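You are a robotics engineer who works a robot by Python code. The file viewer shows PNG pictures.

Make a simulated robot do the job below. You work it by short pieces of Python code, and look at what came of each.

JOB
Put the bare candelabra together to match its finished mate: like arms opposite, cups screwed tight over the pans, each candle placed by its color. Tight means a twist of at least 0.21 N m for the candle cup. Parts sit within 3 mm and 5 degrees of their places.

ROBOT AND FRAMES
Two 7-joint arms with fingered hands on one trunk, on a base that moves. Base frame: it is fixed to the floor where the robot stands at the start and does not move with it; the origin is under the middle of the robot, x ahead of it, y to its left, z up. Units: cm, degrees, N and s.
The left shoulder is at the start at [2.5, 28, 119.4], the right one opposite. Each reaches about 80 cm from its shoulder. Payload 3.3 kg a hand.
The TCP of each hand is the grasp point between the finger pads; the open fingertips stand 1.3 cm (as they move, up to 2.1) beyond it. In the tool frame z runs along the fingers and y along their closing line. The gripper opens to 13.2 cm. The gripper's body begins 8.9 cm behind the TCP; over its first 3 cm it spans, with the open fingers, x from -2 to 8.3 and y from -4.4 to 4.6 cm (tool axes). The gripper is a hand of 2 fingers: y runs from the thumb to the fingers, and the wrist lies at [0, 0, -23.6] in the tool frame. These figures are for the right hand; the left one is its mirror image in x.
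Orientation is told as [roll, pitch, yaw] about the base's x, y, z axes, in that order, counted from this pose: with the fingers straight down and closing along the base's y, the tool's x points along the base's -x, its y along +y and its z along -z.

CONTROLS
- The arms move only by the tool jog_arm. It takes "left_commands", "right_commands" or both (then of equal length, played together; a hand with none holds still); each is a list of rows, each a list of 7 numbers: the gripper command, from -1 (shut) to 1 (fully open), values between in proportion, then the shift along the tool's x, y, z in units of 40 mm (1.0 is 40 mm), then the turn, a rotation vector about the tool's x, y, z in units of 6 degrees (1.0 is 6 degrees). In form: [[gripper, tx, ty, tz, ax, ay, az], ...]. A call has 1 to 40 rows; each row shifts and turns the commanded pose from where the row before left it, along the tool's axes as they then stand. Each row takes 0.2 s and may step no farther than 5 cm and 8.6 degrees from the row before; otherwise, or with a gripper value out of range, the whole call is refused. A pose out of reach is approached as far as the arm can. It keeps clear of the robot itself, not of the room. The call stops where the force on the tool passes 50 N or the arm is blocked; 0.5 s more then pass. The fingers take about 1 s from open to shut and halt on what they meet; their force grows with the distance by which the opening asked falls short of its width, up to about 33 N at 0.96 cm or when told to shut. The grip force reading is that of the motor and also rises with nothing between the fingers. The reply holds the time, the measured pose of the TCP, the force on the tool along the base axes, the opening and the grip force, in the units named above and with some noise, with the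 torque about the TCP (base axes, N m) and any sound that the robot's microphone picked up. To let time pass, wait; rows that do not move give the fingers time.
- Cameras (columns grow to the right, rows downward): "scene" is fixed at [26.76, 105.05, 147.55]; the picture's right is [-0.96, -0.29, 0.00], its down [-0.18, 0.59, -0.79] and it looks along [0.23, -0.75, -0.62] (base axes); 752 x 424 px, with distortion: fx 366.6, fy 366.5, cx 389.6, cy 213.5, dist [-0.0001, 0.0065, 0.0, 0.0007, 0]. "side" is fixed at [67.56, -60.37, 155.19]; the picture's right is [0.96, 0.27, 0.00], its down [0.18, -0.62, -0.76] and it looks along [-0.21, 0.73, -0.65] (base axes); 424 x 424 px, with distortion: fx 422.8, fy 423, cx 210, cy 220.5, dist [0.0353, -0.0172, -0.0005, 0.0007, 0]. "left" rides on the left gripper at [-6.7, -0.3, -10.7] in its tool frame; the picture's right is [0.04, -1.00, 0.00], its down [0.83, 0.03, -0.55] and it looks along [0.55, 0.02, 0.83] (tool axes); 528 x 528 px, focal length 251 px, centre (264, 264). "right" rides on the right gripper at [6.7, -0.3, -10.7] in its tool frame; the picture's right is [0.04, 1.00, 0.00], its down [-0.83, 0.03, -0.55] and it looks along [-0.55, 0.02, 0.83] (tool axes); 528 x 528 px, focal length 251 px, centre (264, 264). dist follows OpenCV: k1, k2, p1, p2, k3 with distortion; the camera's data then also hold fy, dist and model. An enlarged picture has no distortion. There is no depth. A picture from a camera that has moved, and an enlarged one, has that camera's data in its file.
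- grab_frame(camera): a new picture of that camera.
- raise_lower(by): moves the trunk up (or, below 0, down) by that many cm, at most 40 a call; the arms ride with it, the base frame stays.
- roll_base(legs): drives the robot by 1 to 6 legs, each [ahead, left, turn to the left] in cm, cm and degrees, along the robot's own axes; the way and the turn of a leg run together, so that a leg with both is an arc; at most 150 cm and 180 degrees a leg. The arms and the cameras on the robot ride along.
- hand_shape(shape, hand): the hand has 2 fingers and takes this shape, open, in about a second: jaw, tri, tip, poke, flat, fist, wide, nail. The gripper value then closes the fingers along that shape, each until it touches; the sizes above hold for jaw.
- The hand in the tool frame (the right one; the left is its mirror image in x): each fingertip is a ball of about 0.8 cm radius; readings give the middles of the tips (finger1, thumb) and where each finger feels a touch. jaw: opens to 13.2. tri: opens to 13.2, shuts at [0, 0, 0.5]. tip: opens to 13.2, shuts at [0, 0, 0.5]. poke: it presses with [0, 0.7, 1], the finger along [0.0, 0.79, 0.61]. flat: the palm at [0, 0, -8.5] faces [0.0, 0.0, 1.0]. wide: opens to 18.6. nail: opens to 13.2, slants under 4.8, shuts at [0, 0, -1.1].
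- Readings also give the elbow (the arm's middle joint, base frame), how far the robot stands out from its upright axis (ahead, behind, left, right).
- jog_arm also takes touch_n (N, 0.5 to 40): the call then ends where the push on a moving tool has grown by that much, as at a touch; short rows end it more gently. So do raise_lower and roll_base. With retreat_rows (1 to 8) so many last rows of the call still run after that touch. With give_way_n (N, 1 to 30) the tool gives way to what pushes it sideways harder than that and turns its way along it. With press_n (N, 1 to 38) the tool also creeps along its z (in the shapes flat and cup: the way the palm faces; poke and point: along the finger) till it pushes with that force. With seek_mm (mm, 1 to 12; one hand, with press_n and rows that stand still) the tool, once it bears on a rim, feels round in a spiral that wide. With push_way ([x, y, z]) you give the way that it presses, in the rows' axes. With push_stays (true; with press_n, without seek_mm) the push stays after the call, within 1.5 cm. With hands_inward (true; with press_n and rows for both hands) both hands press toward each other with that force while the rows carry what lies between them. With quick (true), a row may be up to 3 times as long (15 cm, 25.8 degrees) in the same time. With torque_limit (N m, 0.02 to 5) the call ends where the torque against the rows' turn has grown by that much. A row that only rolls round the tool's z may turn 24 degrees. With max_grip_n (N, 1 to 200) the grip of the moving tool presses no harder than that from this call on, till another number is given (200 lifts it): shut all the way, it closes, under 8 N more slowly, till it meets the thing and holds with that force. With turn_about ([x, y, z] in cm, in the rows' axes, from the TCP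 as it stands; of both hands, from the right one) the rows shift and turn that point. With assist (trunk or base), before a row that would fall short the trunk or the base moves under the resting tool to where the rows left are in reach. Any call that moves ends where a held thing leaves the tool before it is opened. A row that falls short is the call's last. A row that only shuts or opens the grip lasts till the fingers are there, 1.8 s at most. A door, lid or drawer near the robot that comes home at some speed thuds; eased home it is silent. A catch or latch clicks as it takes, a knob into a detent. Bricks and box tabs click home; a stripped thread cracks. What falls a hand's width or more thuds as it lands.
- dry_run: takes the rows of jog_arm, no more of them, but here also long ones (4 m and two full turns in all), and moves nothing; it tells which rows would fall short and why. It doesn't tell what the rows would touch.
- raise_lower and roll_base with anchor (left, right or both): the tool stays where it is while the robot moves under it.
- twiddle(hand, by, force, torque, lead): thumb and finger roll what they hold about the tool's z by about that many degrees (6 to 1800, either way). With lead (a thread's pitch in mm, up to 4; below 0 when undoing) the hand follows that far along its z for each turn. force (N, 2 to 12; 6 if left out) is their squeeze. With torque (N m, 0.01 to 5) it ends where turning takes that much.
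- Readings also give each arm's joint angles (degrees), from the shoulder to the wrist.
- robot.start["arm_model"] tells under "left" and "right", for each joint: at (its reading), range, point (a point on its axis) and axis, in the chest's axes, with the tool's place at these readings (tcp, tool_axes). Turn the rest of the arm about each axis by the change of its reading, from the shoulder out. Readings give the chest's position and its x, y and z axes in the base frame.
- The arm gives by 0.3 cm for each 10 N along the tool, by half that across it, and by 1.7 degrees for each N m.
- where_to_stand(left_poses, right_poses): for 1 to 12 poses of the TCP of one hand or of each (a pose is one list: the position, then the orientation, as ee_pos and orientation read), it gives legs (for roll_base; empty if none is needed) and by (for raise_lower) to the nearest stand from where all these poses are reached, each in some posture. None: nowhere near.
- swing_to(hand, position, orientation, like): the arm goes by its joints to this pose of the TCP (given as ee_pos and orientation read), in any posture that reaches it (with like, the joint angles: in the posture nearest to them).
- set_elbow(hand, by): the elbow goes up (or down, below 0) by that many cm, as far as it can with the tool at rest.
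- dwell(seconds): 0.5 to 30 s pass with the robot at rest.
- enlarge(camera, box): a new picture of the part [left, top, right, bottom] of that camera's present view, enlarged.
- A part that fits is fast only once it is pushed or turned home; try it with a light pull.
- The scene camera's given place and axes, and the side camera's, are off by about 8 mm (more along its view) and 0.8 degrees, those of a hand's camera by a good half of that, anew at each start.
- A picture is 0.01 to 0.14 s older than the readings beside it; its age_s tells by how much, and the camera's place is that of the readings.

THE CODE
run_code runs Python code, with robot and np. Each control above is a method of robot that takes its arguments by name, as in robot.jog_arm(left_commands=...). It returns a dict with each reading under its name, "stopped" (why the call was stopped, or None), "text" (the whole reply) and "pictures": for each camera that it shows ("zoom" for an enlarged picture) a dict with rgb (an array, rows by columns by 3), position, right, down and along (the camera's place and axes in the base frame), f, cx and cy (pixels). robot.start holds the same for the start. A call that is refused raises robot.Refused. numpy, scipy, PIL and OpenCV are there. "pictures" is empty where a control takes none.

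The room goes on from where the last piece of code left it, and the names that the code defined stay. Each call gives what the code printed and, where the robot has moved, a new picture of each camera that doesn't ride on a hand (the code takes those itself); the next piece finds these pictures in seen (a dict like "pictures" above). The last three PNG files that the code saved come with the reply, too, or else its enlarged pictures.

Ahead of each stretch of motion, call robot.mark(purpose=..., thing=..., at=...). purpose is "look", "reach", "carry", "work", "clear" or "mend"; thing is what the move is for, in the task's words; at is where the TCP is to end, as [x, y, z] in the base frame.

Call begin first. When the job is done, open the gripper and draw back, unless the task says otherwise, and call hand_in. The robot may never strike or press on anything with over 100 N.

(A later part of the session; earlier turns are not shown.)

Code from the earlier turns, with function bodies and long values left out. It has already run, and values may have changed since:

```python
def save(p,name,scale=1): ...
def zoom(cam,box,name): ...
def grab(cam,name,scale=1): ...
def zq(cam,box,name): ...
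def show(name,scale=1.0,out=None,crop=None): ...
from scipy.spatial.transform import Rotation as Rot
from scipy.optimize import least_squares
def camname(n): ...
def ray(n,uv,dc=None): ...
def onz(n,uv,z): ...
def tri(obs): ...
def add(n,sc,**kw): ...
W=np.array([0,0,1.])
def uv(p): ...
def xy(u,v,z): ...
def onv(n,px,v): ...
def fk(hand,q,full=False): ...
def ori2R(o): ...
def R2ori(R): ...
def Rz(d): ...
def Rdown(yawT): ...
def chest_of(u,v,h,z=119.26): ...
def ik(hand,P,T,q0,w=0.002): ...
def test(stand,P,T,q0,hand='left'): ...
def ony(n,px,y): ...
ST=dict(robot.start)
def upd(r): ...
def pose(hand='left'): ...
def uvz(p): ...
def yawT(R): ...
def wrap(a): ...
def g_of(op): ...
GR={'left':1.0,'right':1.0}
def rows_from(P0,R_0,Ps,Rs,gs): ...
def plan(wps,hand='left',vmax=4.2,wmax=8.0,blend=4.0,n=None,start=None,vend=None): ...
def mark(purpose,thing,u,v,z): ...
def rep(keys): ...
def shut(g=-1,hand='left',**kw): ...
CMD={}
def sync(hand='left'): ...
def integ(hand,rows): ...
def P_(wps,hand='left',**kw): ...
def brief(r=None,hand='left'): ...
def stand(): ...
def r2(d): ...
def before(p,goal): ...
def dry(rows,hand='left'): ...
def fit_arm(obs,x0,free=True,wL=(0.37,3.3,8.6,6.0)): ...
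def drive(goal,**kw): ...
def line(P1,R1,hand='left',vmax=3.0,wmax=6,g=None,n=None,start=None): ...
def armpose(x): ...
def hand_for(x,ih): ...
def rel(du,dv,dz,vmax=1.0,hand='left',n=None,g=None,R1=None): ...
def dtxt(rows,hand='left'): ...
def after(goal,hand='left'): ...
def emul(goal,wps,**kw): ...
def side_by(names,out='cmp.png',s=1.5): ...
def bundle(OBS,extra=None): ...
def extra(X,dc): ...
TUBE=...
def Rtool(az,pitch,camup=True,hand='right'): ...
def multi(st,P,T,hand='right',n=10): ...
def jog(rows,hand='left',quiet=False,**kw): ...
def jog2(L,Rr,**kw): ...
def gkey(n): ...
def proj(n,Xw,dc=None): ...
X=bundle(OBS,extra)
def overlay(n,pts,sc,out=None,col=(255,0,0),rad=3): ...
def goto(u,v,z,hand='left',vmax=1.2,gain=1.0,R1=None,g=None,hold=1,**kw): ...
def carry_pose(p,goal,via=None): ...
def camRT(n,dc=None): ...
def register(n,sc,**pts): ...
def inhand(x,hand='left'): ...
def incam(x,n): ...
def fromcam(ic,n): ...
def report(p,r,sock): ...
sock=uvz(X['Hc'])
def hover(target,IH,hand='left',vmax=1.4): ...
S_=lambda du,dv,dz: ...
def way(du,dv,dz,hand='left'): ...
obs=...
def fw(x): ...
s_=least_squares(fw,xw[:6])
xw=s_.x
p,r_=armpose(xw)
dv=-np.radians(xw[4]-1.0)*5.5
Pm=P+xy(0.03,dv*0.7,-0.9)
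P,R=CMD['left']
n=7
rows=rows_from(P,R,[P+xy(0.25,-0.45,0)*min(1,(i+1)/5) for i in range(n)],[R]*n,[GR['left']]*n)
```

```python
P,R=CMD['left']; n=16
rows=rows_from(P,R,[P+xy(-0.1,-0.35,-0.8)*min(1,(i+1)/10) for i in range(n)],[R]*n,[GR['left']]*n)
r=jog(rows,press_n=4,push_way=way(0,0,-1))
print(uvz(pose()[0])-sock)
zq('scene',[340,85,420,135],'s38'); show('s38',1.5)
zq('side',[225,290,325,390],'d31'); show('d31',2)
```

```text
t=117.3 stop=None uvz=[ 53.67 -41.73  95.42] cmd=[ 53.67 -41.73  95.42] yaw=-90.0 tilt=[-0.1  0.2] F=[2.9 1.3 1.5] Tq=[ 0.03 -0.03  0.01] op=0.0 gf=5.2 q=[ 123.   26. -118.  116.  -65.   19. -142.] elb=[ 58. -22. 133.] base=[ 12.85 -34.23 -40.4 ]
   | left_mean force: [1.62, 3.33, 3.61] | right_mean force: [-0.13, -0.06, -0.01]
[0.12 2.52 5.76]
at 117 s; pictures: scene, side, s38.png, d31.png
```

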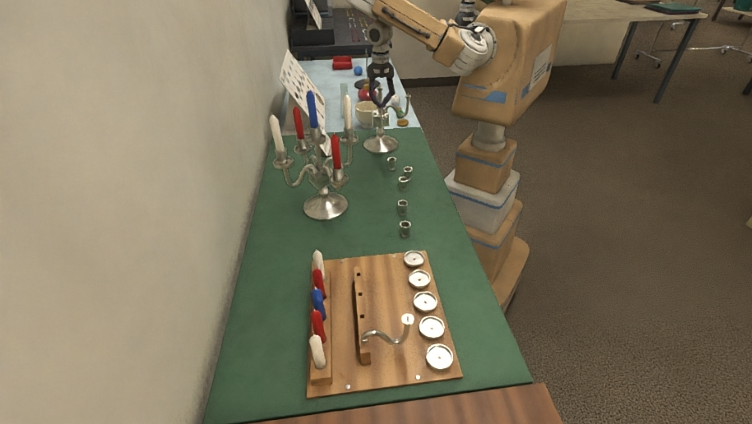

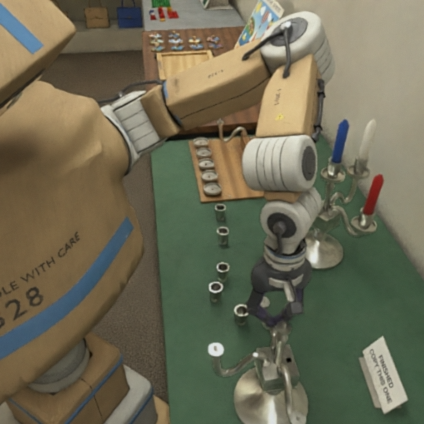

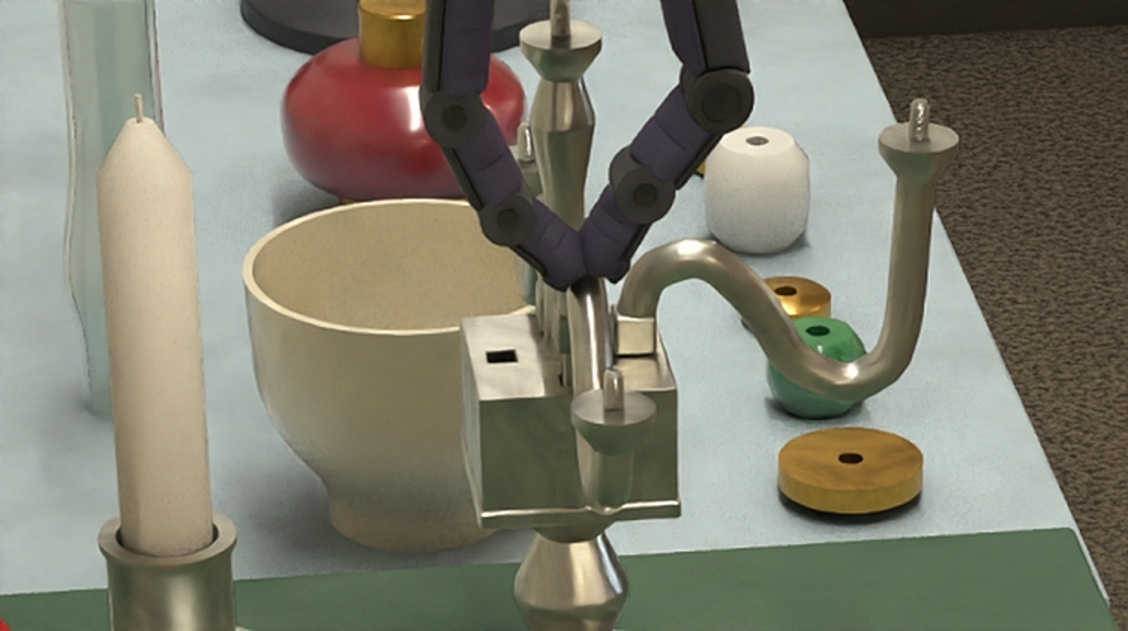

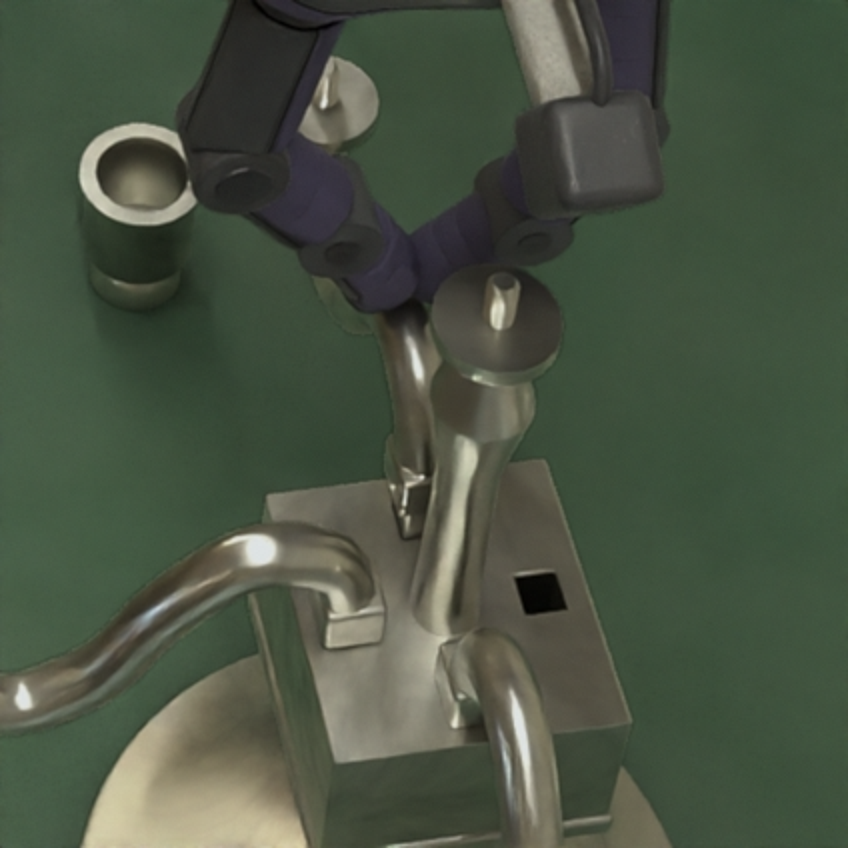

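```python
P,R=CMD['left']; n=10
rows=rows_from(P,R,[P+xy(0.17,0.03,-0.1)*min(1,(i+1)/3) for i in range(n)],[R]*n,[GR['left']]*n)
r=jog(rows,press_n=4,push_way=way(0,0,-1))
print(uvz(pose()[0])-sock, uv(r['left_mean force']) if 'left_mean force' in r else None)
zq('left',[170,40,360,300],'l35'); show('l35',1.5)
zq('side',[225,290,325,390],'d32'); show('d32',2)
```

```text
t=119.8 stop=None uvz=[ 53.82 -41.78  94.42] cmd=[ 53.82 -41.78  94.42] yaw=-90.1 tilt=[-0.3  0.2] F=[ 1.  -0.   1.1] Tq=[0.   0.   0.02] op=0.0 gf=4.9 q=[ 122.   26. -119.  116.  -65.   18. -142.] elb=[ 59. -23. 132.] base=[ 12.85 -34.23 -40.4 ]
   | left_mean force: [0.2, 0.16, 0.01] | right_mean force: [-0.23, 0.05, 0.14]
[0.27 2.46 4.76] [0.25 0.06 0.01]
at 120 s; pictures: scene, side, l35.png, d32.png
```

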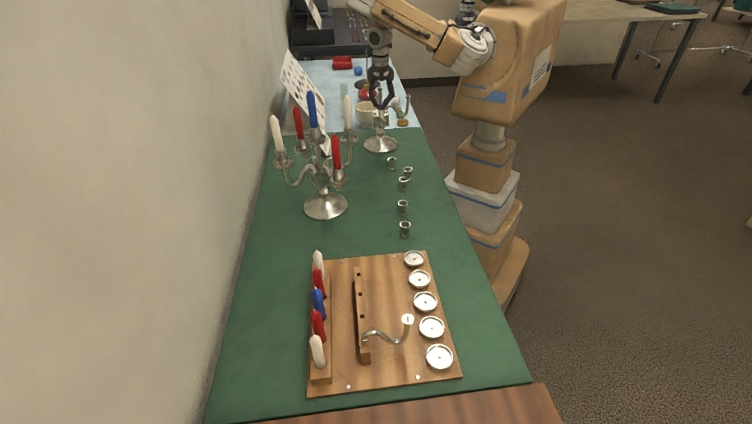

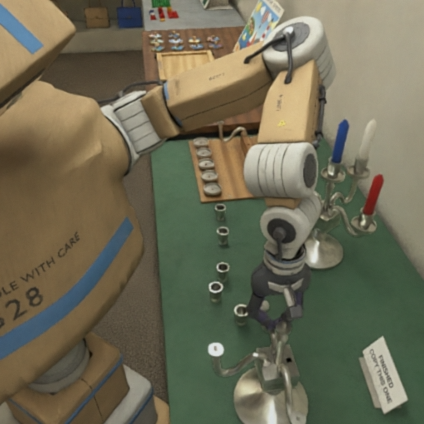

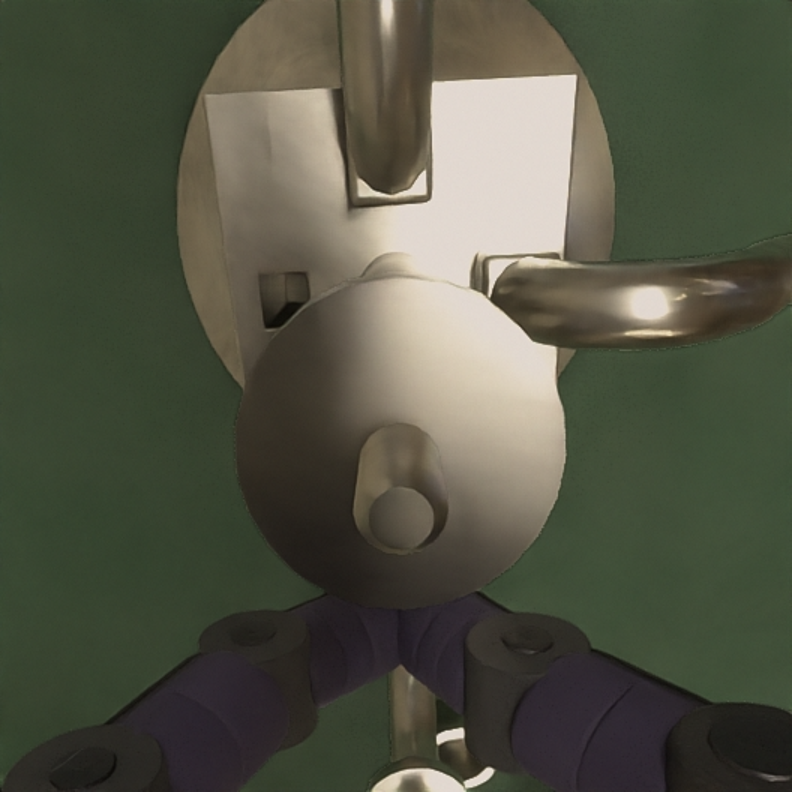

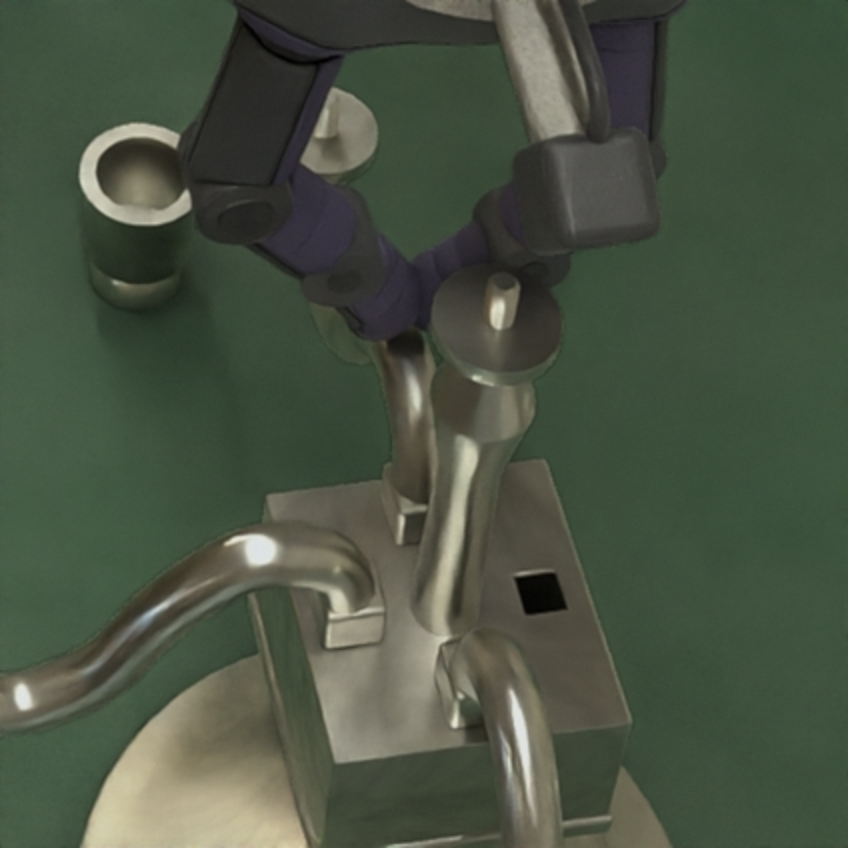

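```python
r=jog([[GR['left'],0,0,0,0,0,0]]*8,press_n=5,push_way=way(0,0,-1))
print(uvz(pose()[0])-sock, uv(r['left_mean force']))
zq('side',[255,335,295,375],'d33'); show('d33',1.5)
print('collar corner if seated',proj('d33',xy(sock[0]-.63,sock[1]-.63,sock[2]))*1.5)
zq('scene',[340,85,420,135],'s39'); show('s39',1.5)
print('disc if seated',proj('s39',xy(sock[0],sock[1]+8.6,91.5))*1.5)
```

```text
t=121.5 stop=None uvz=[ 53.88 -41.7   94.15] cmd=[ 53.88 -41.7   94.15] yaw=-90.1 tilt=[-0.4  0.2] F=[1.4 0.8 5.5] Tq=[ 0.02 -0.03  0.  ] op=0.0 gf=5.0 q=[ 121.   26. -119.  116.  -65.   17. -143.] elb=[ 58. -22. 132.] base=[ 12.85 -34.23 -40.4 ]
   | left_mean force: [0.95, 0.76, 3.6] | right_mean force: [0.26, 0.07, 0.05]
[0.33 2.55 4.49] [1.18 0.3  3.6 ]
collar corner if seated [266.21 314.21]
disc if seated [607.84 446.21]
at 122 s; pictures: scene, side, d33.png, s39.png
```

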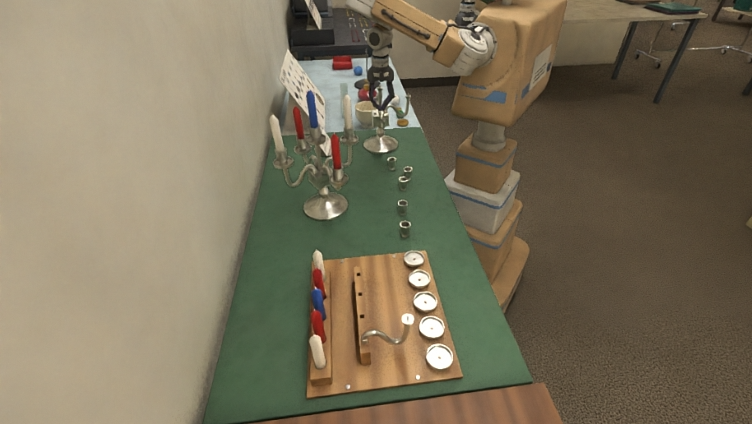

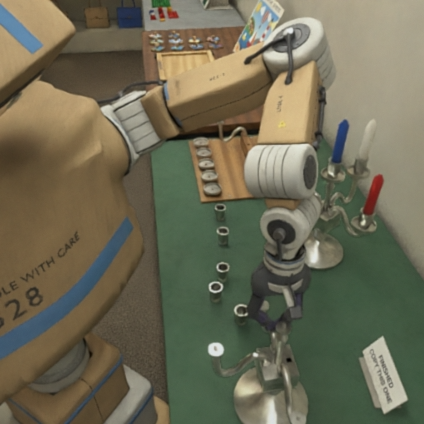

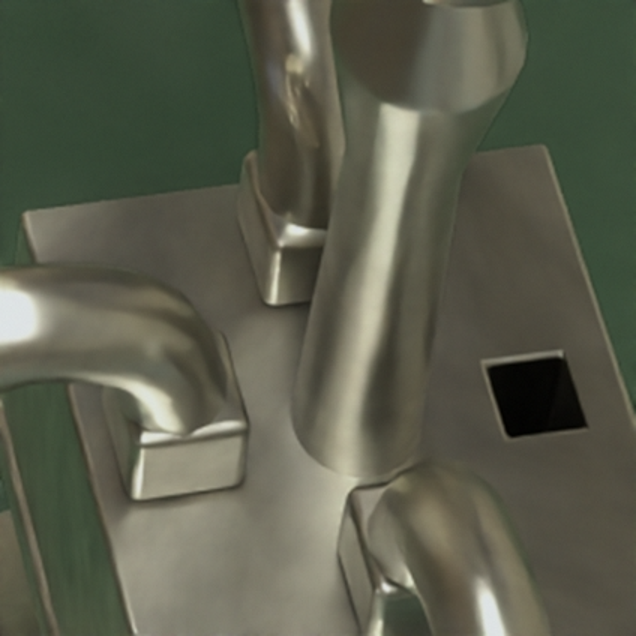

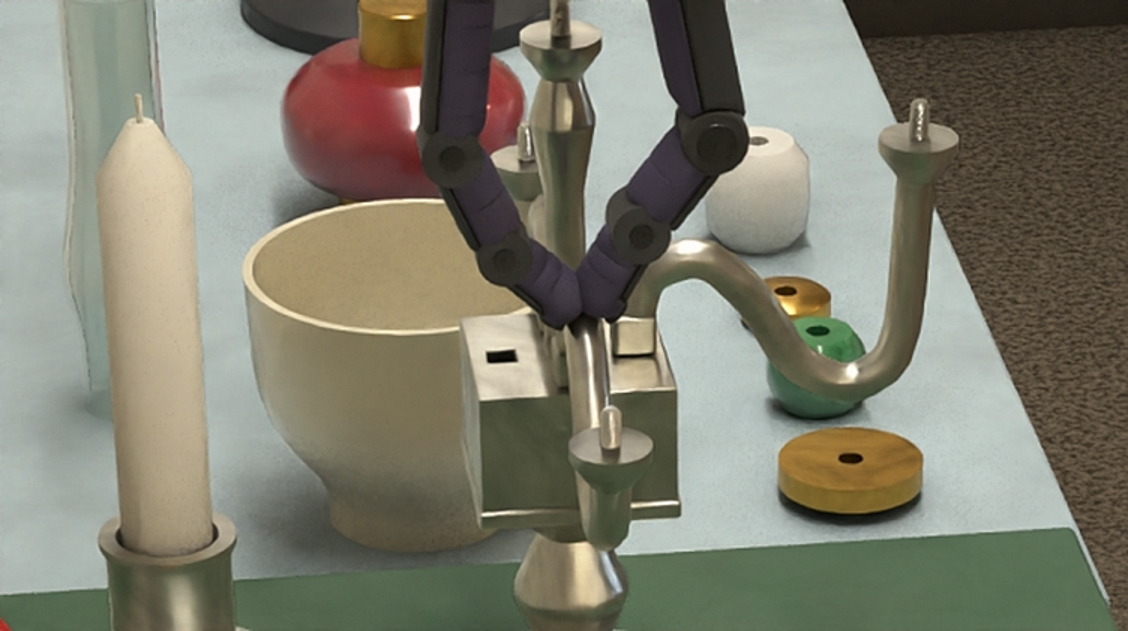

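```python
mark('clear','low arm',50,-38,102)
r=jog(P_([(53.7,-41,99,-85,g_of(1)),(50,-38,102,-50,g_of(3.0))],vmax=2.5,blend=3))
zq('scene',[345,305,415,355],'s40'); show('s40',2)
zq('side',[208,112,258,162],'d34'); show('d34',2.5)
```

```text
t=123.8 stop=None uvz=[ 50.02 -38.02 101.96] cmd=[ 50. -38. 102.] yaw=-49.7 tilt=[ 0.3 -0.2] F=[ 0.5 -0.6 -0.3] Tq=[ 0.03 -0.01 -0.02] op=3.03 gf=0.0 q=[ 132.   31. -107.  128.  -72.   29.  -93.] elb=[ 57. -19. 136.] base=[ 12.85 -34.23 -40.4 ]
at 124 s; pictures: scene, side, s40.png, d34.png
```

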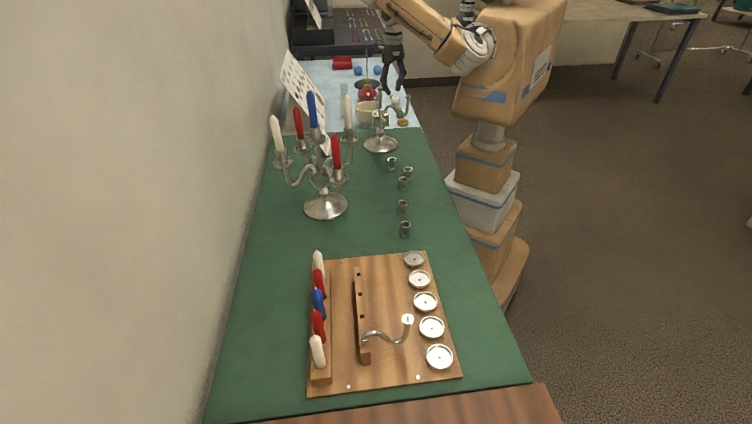

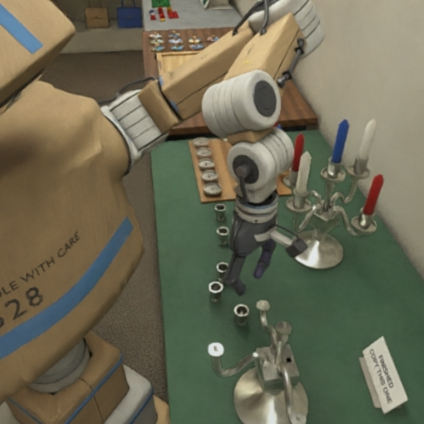

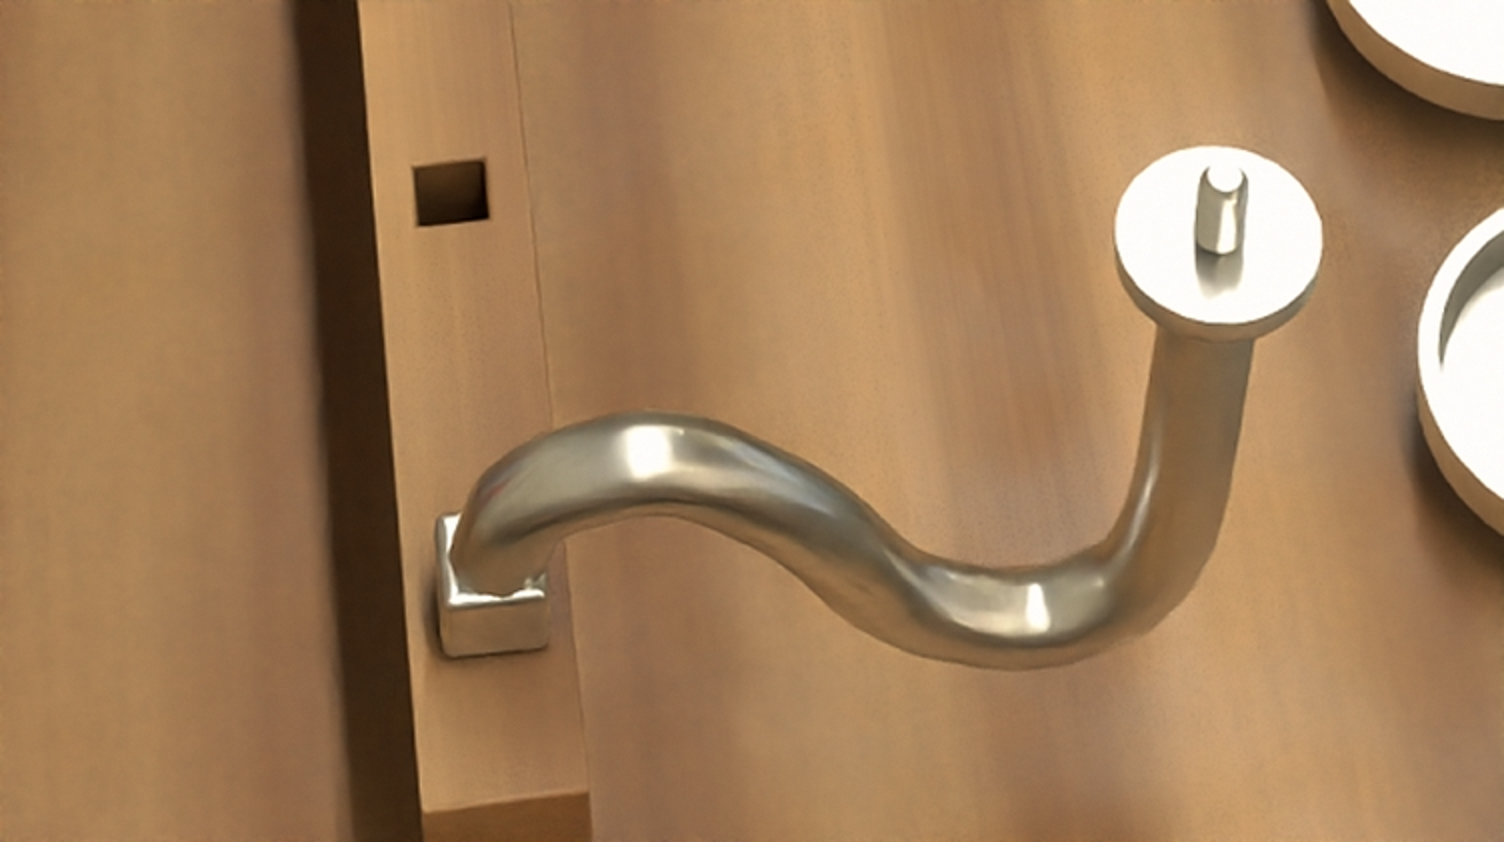

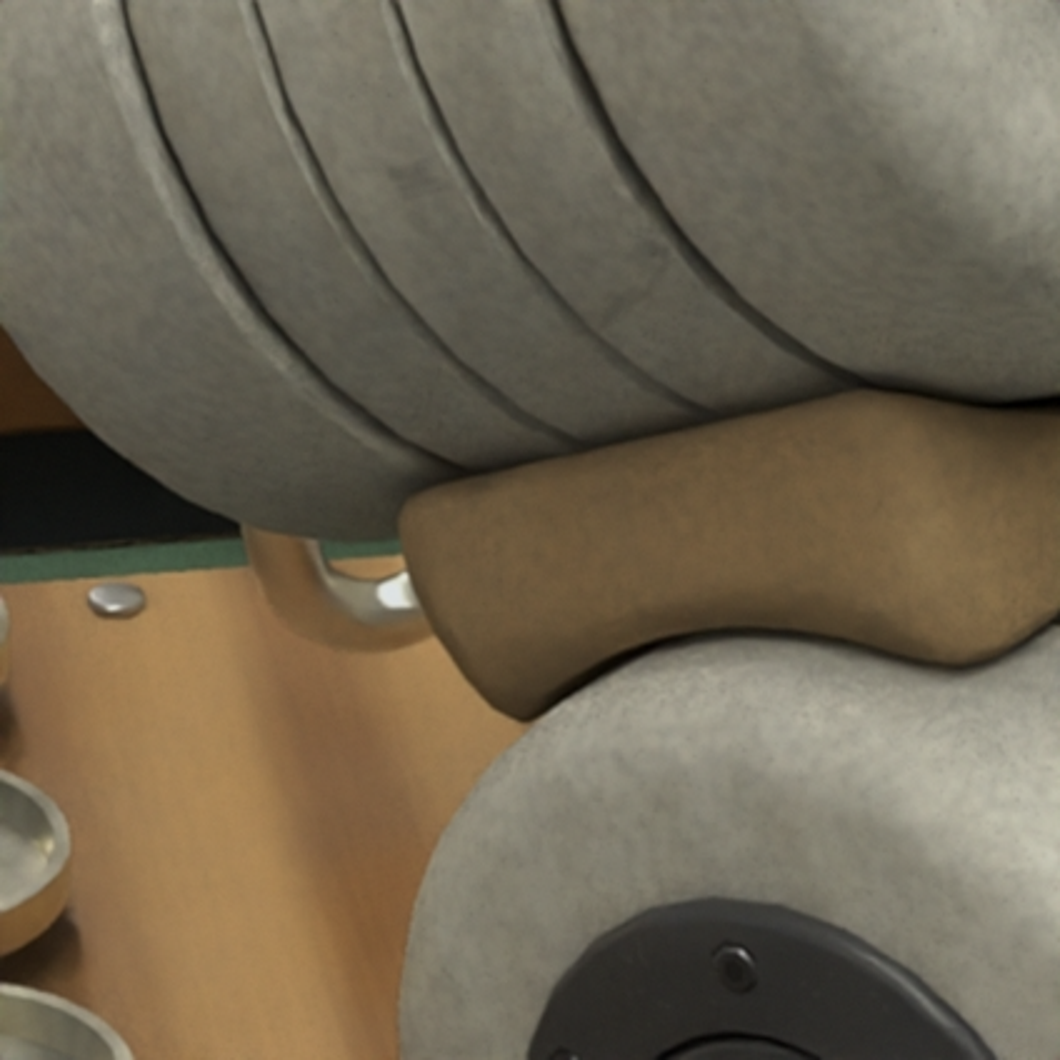

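```python
print(TUBE)
print({k:uv(v).round(2).tolist() for k,v in X.items()})
print(ST['text'])
```

```text
[[ 0.06  1.1 ]
 [ 0.32  2.02]
 [ 0.96  2.65]
 [ 1.69  2.85]
 [ 2.51  2.6 ]
 [ 3.53  1.5 ]
 [ 4.41 -0.05]
 [ 5.57 -1.2 ]
 [ 6.65 -1.5 ]
 [ 7.76 -0.9 ]
 [ 8.33  0.42]]
{'B1': [48.25, 15.96, 76.6], 'C1': [52.7, 8.18, 80.02], 'C2': [51.82, -1.67, 80.05], 'C3': [49.66, -14.54, 80.03], 'C4': [46.95, -20.45, 80.05], 'C5': [51.6, -27.75, 80.05], 'D0': [53.56, -46.21, 99.33], 'D1': [58.45, 26.45, 87.4], 'D2': [58.6, 32.46, 83.19], 'D3': [58.59, 38.45, 83.18], 'D4': [58.43, 44.46, 87.4], 'G1': [52.22, 19.95, 77.96], 'G2': [52.21, 26.95, 77.96], 'G3': [52.2, 33.94, 77.96], 'G4': [52.19, 40.95, 77.96], 'G5': [52.19, 47.94, 77.94], 'H0a': [56.54, -49.21, 89.67], 'H0b': [50.61, -49.26, 89.67], 'H0c': [50.61, -43.26, 89.64], 'H0d': [56.5, -43.26, 89.66], 'Ha': [55.55, -46.25, 89.65], 'Hb': [51.58, -46.25, 89.66], 'Hc': [53.55, -44.25, 89.66], 'K1': [76.22, 25.04, 89.74], 'K2': [76.19, 30.51, 89.75], 'K3': [76.18, 35.97, 89.76], 'K4': [76.16, 41.36, 89.77], 'K5': [76.19, 46.98, 89.75], 'M0': [75.53, -8.45, 114.15], 'M1': [66.23, -13.54, 110.66], 'M2': [70.22, 1.21, 106.44], 'M3': [84.9, -2.85, 110.62], 'M4': [80.96, -17.73, 106.37], 'N1': [71.23, 17.2, 76.82], 'N2': [71.18, 50.98, 76.81], 'N3': [57.17, 50.97, 76.82], 'N4': [57.21, 17.16, 76.8], 'P1': [52.23, 19.97, 78.41], 'P2': [52.21, 26.96, 78.42], 'P3': [52.19, 33.97, 78.41], 'P4': [52.2, 40.99, 78.43], 'P5': [52.18, 47.99, 78.42], 'RK1a': [68.16, 24.0, 81.4], 'RK1b': [66.25, 24.0, 81.46], 'S0': [53.56, -46.22, 100.51], 'S1': [58.39, 26.45, 88.5], 'S3': [58.53, 38.48, 84.31], 'S4': [58.4, 44.48, 88.51], 'Hd': [53.59, -48.25, 89.65], 'Hc_in': [53.55, -44.7, 89.66]}
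t: 123.8
left_ee_pos: [61.21, -14.17, 101.96]
left_orientation: [0.3, 0.1, -25.5]
left_force: [0.7, -0.3, -0.3]
left_wrist_torque: [0.03, 0.0, -0.02]
left_opening: 3.03
left_gripper_force: 0.0
left_shape: jaw
left_fingertips: [[-0.02, 2.26, 0.51], [-0.03, -2.41, 0.48]]
left_joint angles: [131.5, 30.9, -107.2, 128.0, -72.3, 29.2, -92.7]
left_elbow: [60.03, 6.47, 135.9]
right_ee_pos: [44.52, -65.04, 102.87]
right_orientation: [0.3, -0.1, -54.9]
right_force: [0.3, -1.3, 0.3]
right_wrist_torque: [-0.03, -0.02, 0.0]
right_opening: 3.8
right_gripper_force: 0.1
right_shape: jaw
right_fingertips: [[-0.02, 2.61, 0.54], [0.05, -2.69, 0.37]]
right_joint angles: [145.9, 51.3, -122.7, 133.2, -77.0, 31.0, 114.6]
right_elbow: [27.17, -77.32, 135.11]
left joints allow a turn about the tool's z of: [80.0, -260.0]
trunk travel left (down, up): [-47.7, 28.4]
robot x, y, heading: [25.75, -25.95, -16.2]
stands out: [39.5, 30.6, 47.1, 56.4]
chest position: [26.96, -26.12, 119.38]
chest axes: [[0.9593, -0.2809, -0.0285], [0.281, 0.9597, 0.0005], [0.0273, -0.0085, 0.9996]]
at 124 s; pictures: none, as the robot has not moved
```

```python
grab('scene','s41',2); grab('side','d41',2)
import inspect
src=inspect.getsource(plan) if False else None
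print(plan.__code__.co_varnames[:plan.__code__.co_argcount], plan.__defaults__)
```

```text
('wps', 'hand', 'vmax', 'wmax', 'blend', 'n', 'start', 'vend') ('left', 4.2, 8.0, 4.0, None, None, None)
at 124 s; pictures: s41.png, d41.png
```

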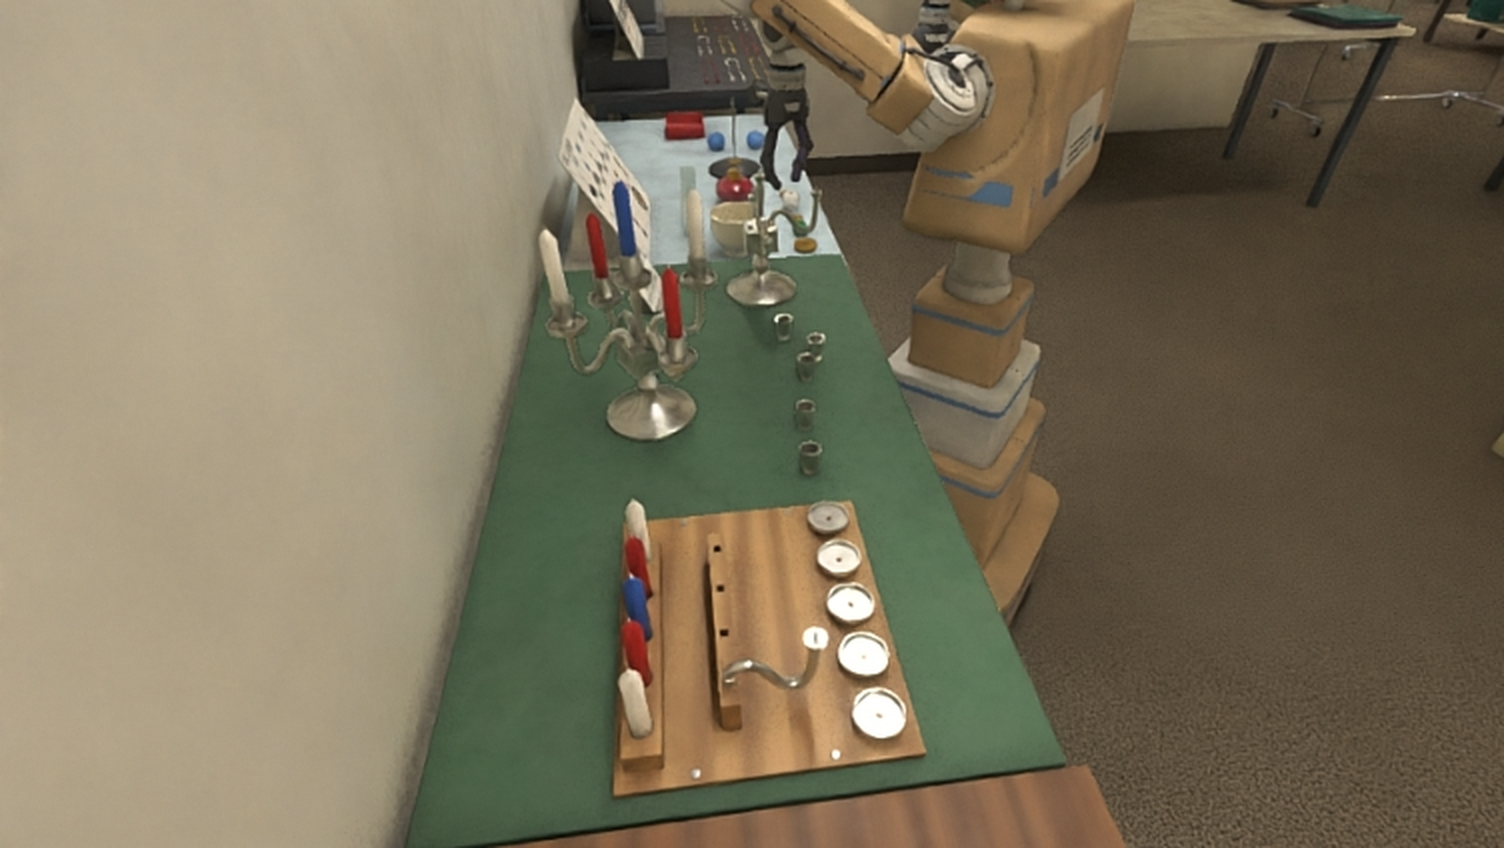

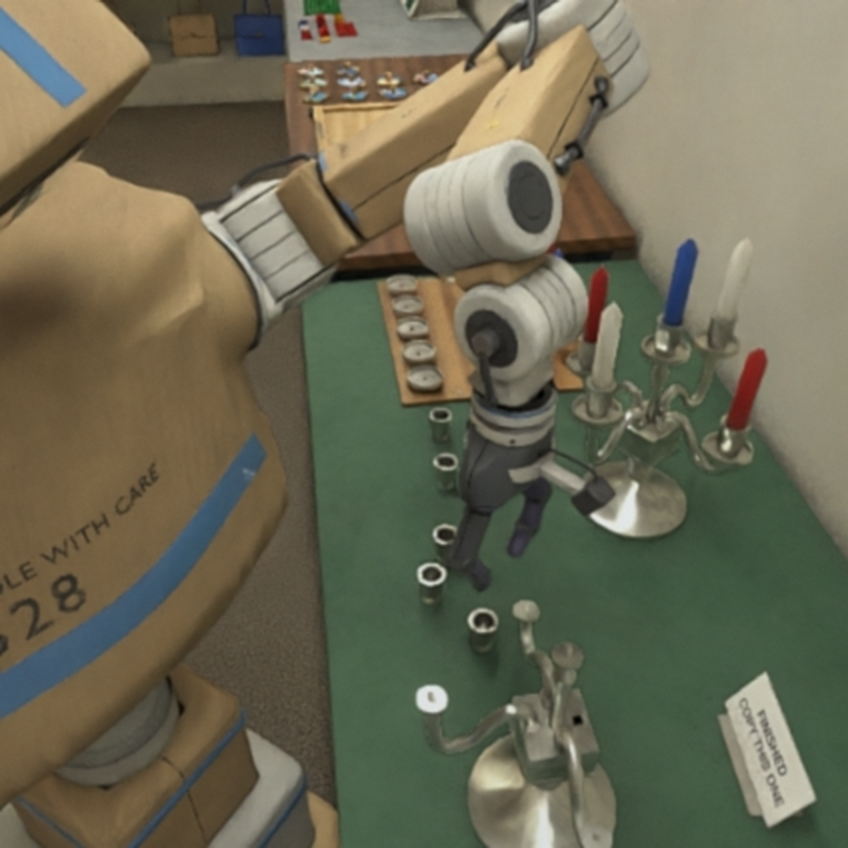

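```python
from scipy.ndimage import uniform_filter1d
def gpath(wps,hand='left',vmax=4.2,wmax=8.0,blend=1.2,start=None,n=None,acc=2.0,dec=2.5,g0=None):
    """wps: (P,R,g[,vmax]) ; smooth rows"""
    P0,R_0=start or CMD[hand]
    nodes=[(P0,R_0,GR[hand] if g0 is None else g0)]+list(wps); s=[0]
    for a,b in zip(nodes,nodes[1:]):
        v=b[3] if len(b)>3 else vmax
        s.append(s[-1]+max(np.linalg.norm(b[0]-a[0])/v,np.degrees(Rot.from_matrix(b[1]@a[1].T).magnitude())/wmax,1e-3))
    L=s[-1]; ds=0.02; m=max(3,int(L/ds)+1); ss=np.linspace(0,L,m); D=[]
    for t in ss:
        i=min(len(s)-2,np.searchsorted(s,t,side='right')-1); a,b=nodes[i],nodes[i+1]; f=(t-s[i])/(s[i+1]-s[i])
        q=(Rot.from_rotvec(Rot.from_matrix(b[1]@a[1].T).as_rotvec()*f)*Rot.from_matrix(a[1])).as_quat()
        if D and q@D[-1][3:7]<0: q=-q
        D.append(np.r_[a[0]+(b[0]-a[0])*f,q,a[2]+(b[2]-a[2])*f])
    D=np.array(D); k=min(m-1,int(blend/(L/(m-1))))//2*2+1
    if k>2:
        E=np.vstack([2*D[0]-D[k:0:-1][-min(k,m-1):],D,2*D[-1]-D[-2:-k-2:-1]]); o=min(k,m-1)
        D=uniform_filter1d(E,k,axis=0)[o:o+m]
    def prof(N):
        kk=np.arange(N)+.5; return np.minimum(1,np.minimum(kk/acc,(N-kk)/dec))
    N=n or 1
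    while n is None and prof(N).sum()<L: N+=1
    tt=np.cumsum(prof(N))/prof(N).sum()*L
    Q=np.stack([np.interp(tt,ss,D[:,j]) for j in range(8)],1)
    Ps=list(Q[:,:3]); Rs=[Rot.from_quat(q[3:7]).as_matrix() for q in Q]
    Ps[-1]=nodes[-1][0]; Rs[-1]=nodes[-1][1]
    return rows_from(P0,R_0,Ps,Rs,np.clip(Q[:,7],-1,1))
G4=(13,9,-22)
Rp=Rtool(0,74,True,'left'); Rq=Rtool(180,74,True,'left')
ball=xy(67.05-3.62,44.5,81.45+1.55); Pg=ball-0.5*Rp[:,2]
print(uv(Pg))
st=after(G4); print(uv(st[0]),yawT(st[1]))
rows=gpath([(Pg-9*Rp[:,2]+W*3,Rp,g_of(3.0)),(Pg-4*Rp[:,2],Rp,g_of(3.0))],start=st)
print(len(rows),dtxt(rows))
rows=gpath([(Pg-9*Rp[:,2]+W*3,Rp,g_of(3.0)),(Pg,Rp,g_of(3.0))],start=st)
print(len(rows),dtxt(rows))
print(multi(G4,Pg,Rp,'left'))
Pp=xy(55.55+3.62,-46.25,89.66+1.55)-0.5*Rq[:,2]
for S in [(13,-34,-40),(14,-40,-40),(14,-45,-35),(14,-50,-30)]:
    print(S,multi(S,Pp,Rq,'left'))
```

```text
[63.29 44.5  83.48]
[ 49.44  17.14 102.  ] -31.600000000000016
12 left hand would fall short: row 8, 9 (row 8: joint 3, 5 at its end (1 is at the shoulder); short by 1.5 cm and 2.0 degrees; another posture of the arm reaches the last pose; with assist the robot looks for a place from which the rows are in reach)
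13 left hand would fall short: row 8, 9 (row 8: joint 3, 5 at its end (1 is at the shoulder); short by 1.5 cm and 2.0 degrees; another posture of the arm reaches the last pose; with assist the robot looks for a place from which the rows are in reach)
[[113.0, 84.0, -130.0, 111.0, -61.0, -16.0, -134.0], [-39.0, 124.0, -9.0, 114.0, -23.0, -8.0, -121.0], [11.0, 10.0, 35.0, 114.0, 16.0, -114.0, 62.0], [57.0, 85.0, -68.0, 111.0, -68.0, -19.0, -136.0], [93.0, 0.0, 108.0, 110.0, 72.0, -20.0, -87.0]]
(13, -34, -40) [[106.0, 18.0, -118.0, 69.0, -73.0, 37.0, 90.0]]
(14, -40, -40) [[119.0, -19.0, 139.0, 90.0, 68.0, 33.0, 160.0], [108.0, 32.0, -115.0, 89.0, -73.0, 30.0, 96.0]]
(14, -45, -35) [[109.0, 33.0, -116.0, 91.0, -73.0, 31.0, 92.0], [120.0, -20.0, 139.0, 92.0, 66.0, 34.0, 153.0]]
(14, -50, -30) [[120.0, -19.0, 139.0, 93.0, 65.0, 35.0, 146.0], [110.0, 33.0, -118.0, 91.0, -73.0, 31.0, 87.0]]
at 124 s; pictures: scene, side
```

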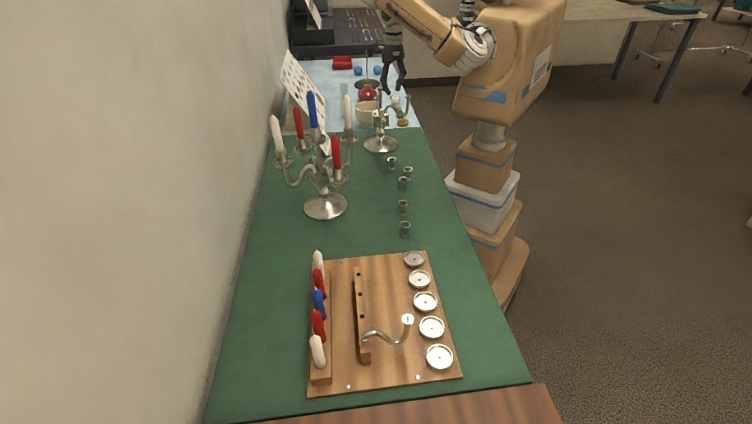

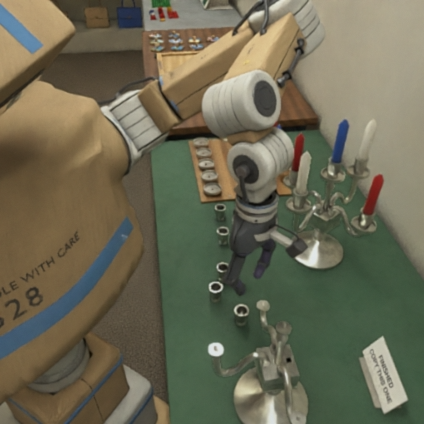

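```python
for G in [(13,9,-22),(13,12,-22),(13,14,-24),(13,16,-28),(12,12,-18),(13,10,-16),(12,14,-20)]:
    st=after(G)
    w=[(Pg-9*Rp[:,2]+W*3,Rp,g_of(3.0)),(Pg,Rp,g_of(3.0))]
    rows=gpath(w,start=st)
    t1=dtxt(rows)[:110]
    w2=w+[(Pg+W*6,Rp,-1),(xy(56,36,100),Rz(70)@Rp,-1),(xy(52,25,104),Rz(140)@Rp,-1)]
    rows2=gpath(w2,start=st,wmax=8.4,vmax=4.8)
    print(G,len(rows),t1,'|',len(rows2),dtxt(rows2)[:130])
```

```text
(13, 9, -22) 13 left hand would fall short: row 8, 9 (row 8: joint 3, 5 at its end (1 is at the shoulder); short by 1.5 cm and | 29 left hand would fall short: row 7 (row 7: joint 3, 5 at its end (1 is at the shoulder); short by 2.8 cm and 3.0 degrees; another p
(13, 12, -22) 12 every row is in reach | 29 every row is in reach
(13, 14, -24) 12 every row is in reach | 29 every row is in reach
(13, 16, -28) 12 left hand would fall short: row 8 (row 8: joint 3, 5 at its end (1 is at the shoulder); short by 3.2 cm and 4. | 29 left hand would fall short: row 7 (row 7: joint 3, 5 at its end (1 is at the shoulder); short by 2.9 cm and 4.0 degrees; another p
(12, 12, -18) 12 every row is in reach | 29 every row is in reach
(13, 10, -16) 12 every row is in reach | 29 every row is in reach
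(12, 14, -20) 12 every row is in reach | 28 every row is in reach
at 124 s; pictures: scene, side
```

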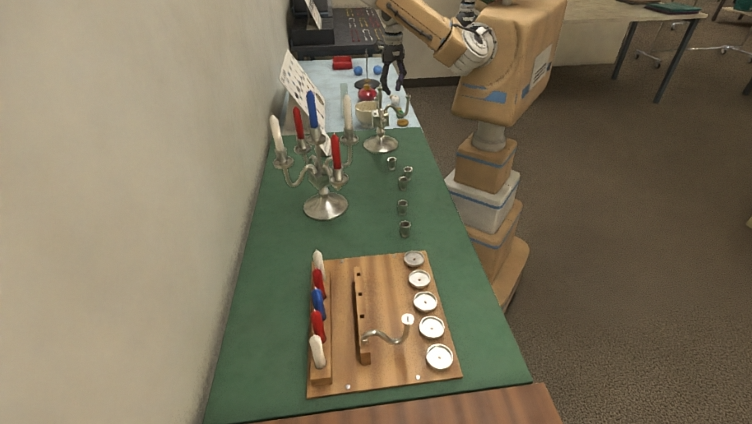

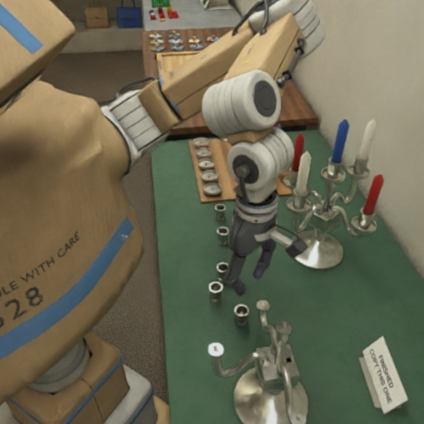

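```python
G4=(12.5,12.5,-20)
mark('reach','arm (high, last)',*uvz(Pg))
drive(G4)
rows=gpath([(Pg-9*Rp[:,2]+W*3,Rp,g_of(3.0)),(Pg-3.0*Rp[:,2],Rp,g_of(3.0),3.0)])
if dry(rows):
    jog(rows+[[rows[-1][0],0,0,0,0,0,0]])
    grab('left','l50',2)
    b=proj('s41',ball)[0] if np.ndim(proj('s41',ball))>1 else proj('s41',ball)
    print(b)
    zq('scene',[int(b[0]-45),int(b[1]-55),int(b[0]+55),int(b[1]+25)],'s42'); show('s42',1.5)
```

```text
t=126.9 stop=None uvz=[ 48.68  21.38 101.96] cmd=[ 48.66  21.39 102.  ] yaw=-29.3 tilt=[0.4 0. ] F=[0.1 0.4 0.1] Tq=[-0.01 -0.02 -0.01] op=3.03 gf=0.0 q=[ 132.   31. -109.  128.  -71.   29.  -93.] elb=[ 48.  42. 136.] base=[ 12.93  12.01 -19.9 ]
t=129.8 stop=None uvz=[62.39 44.61 86.42] cmd=[62.47 44.5  86.36] yaw=0.0 tilt=[  0.3 -15.9] F=[-0.8 -0.2 -0.2] Tq=[0.02 0.   0.  ] op=3.0 gf=0.1 q=[ 115.   76. -127.  117.  -67.  -15. -123.] elb=[ 43.  60. 121.] base=[ 12.93  11.97 -19.9 ]
[382.58 334.96]
at 130 s; pictures: scene, side, l50.png, s42.png
```

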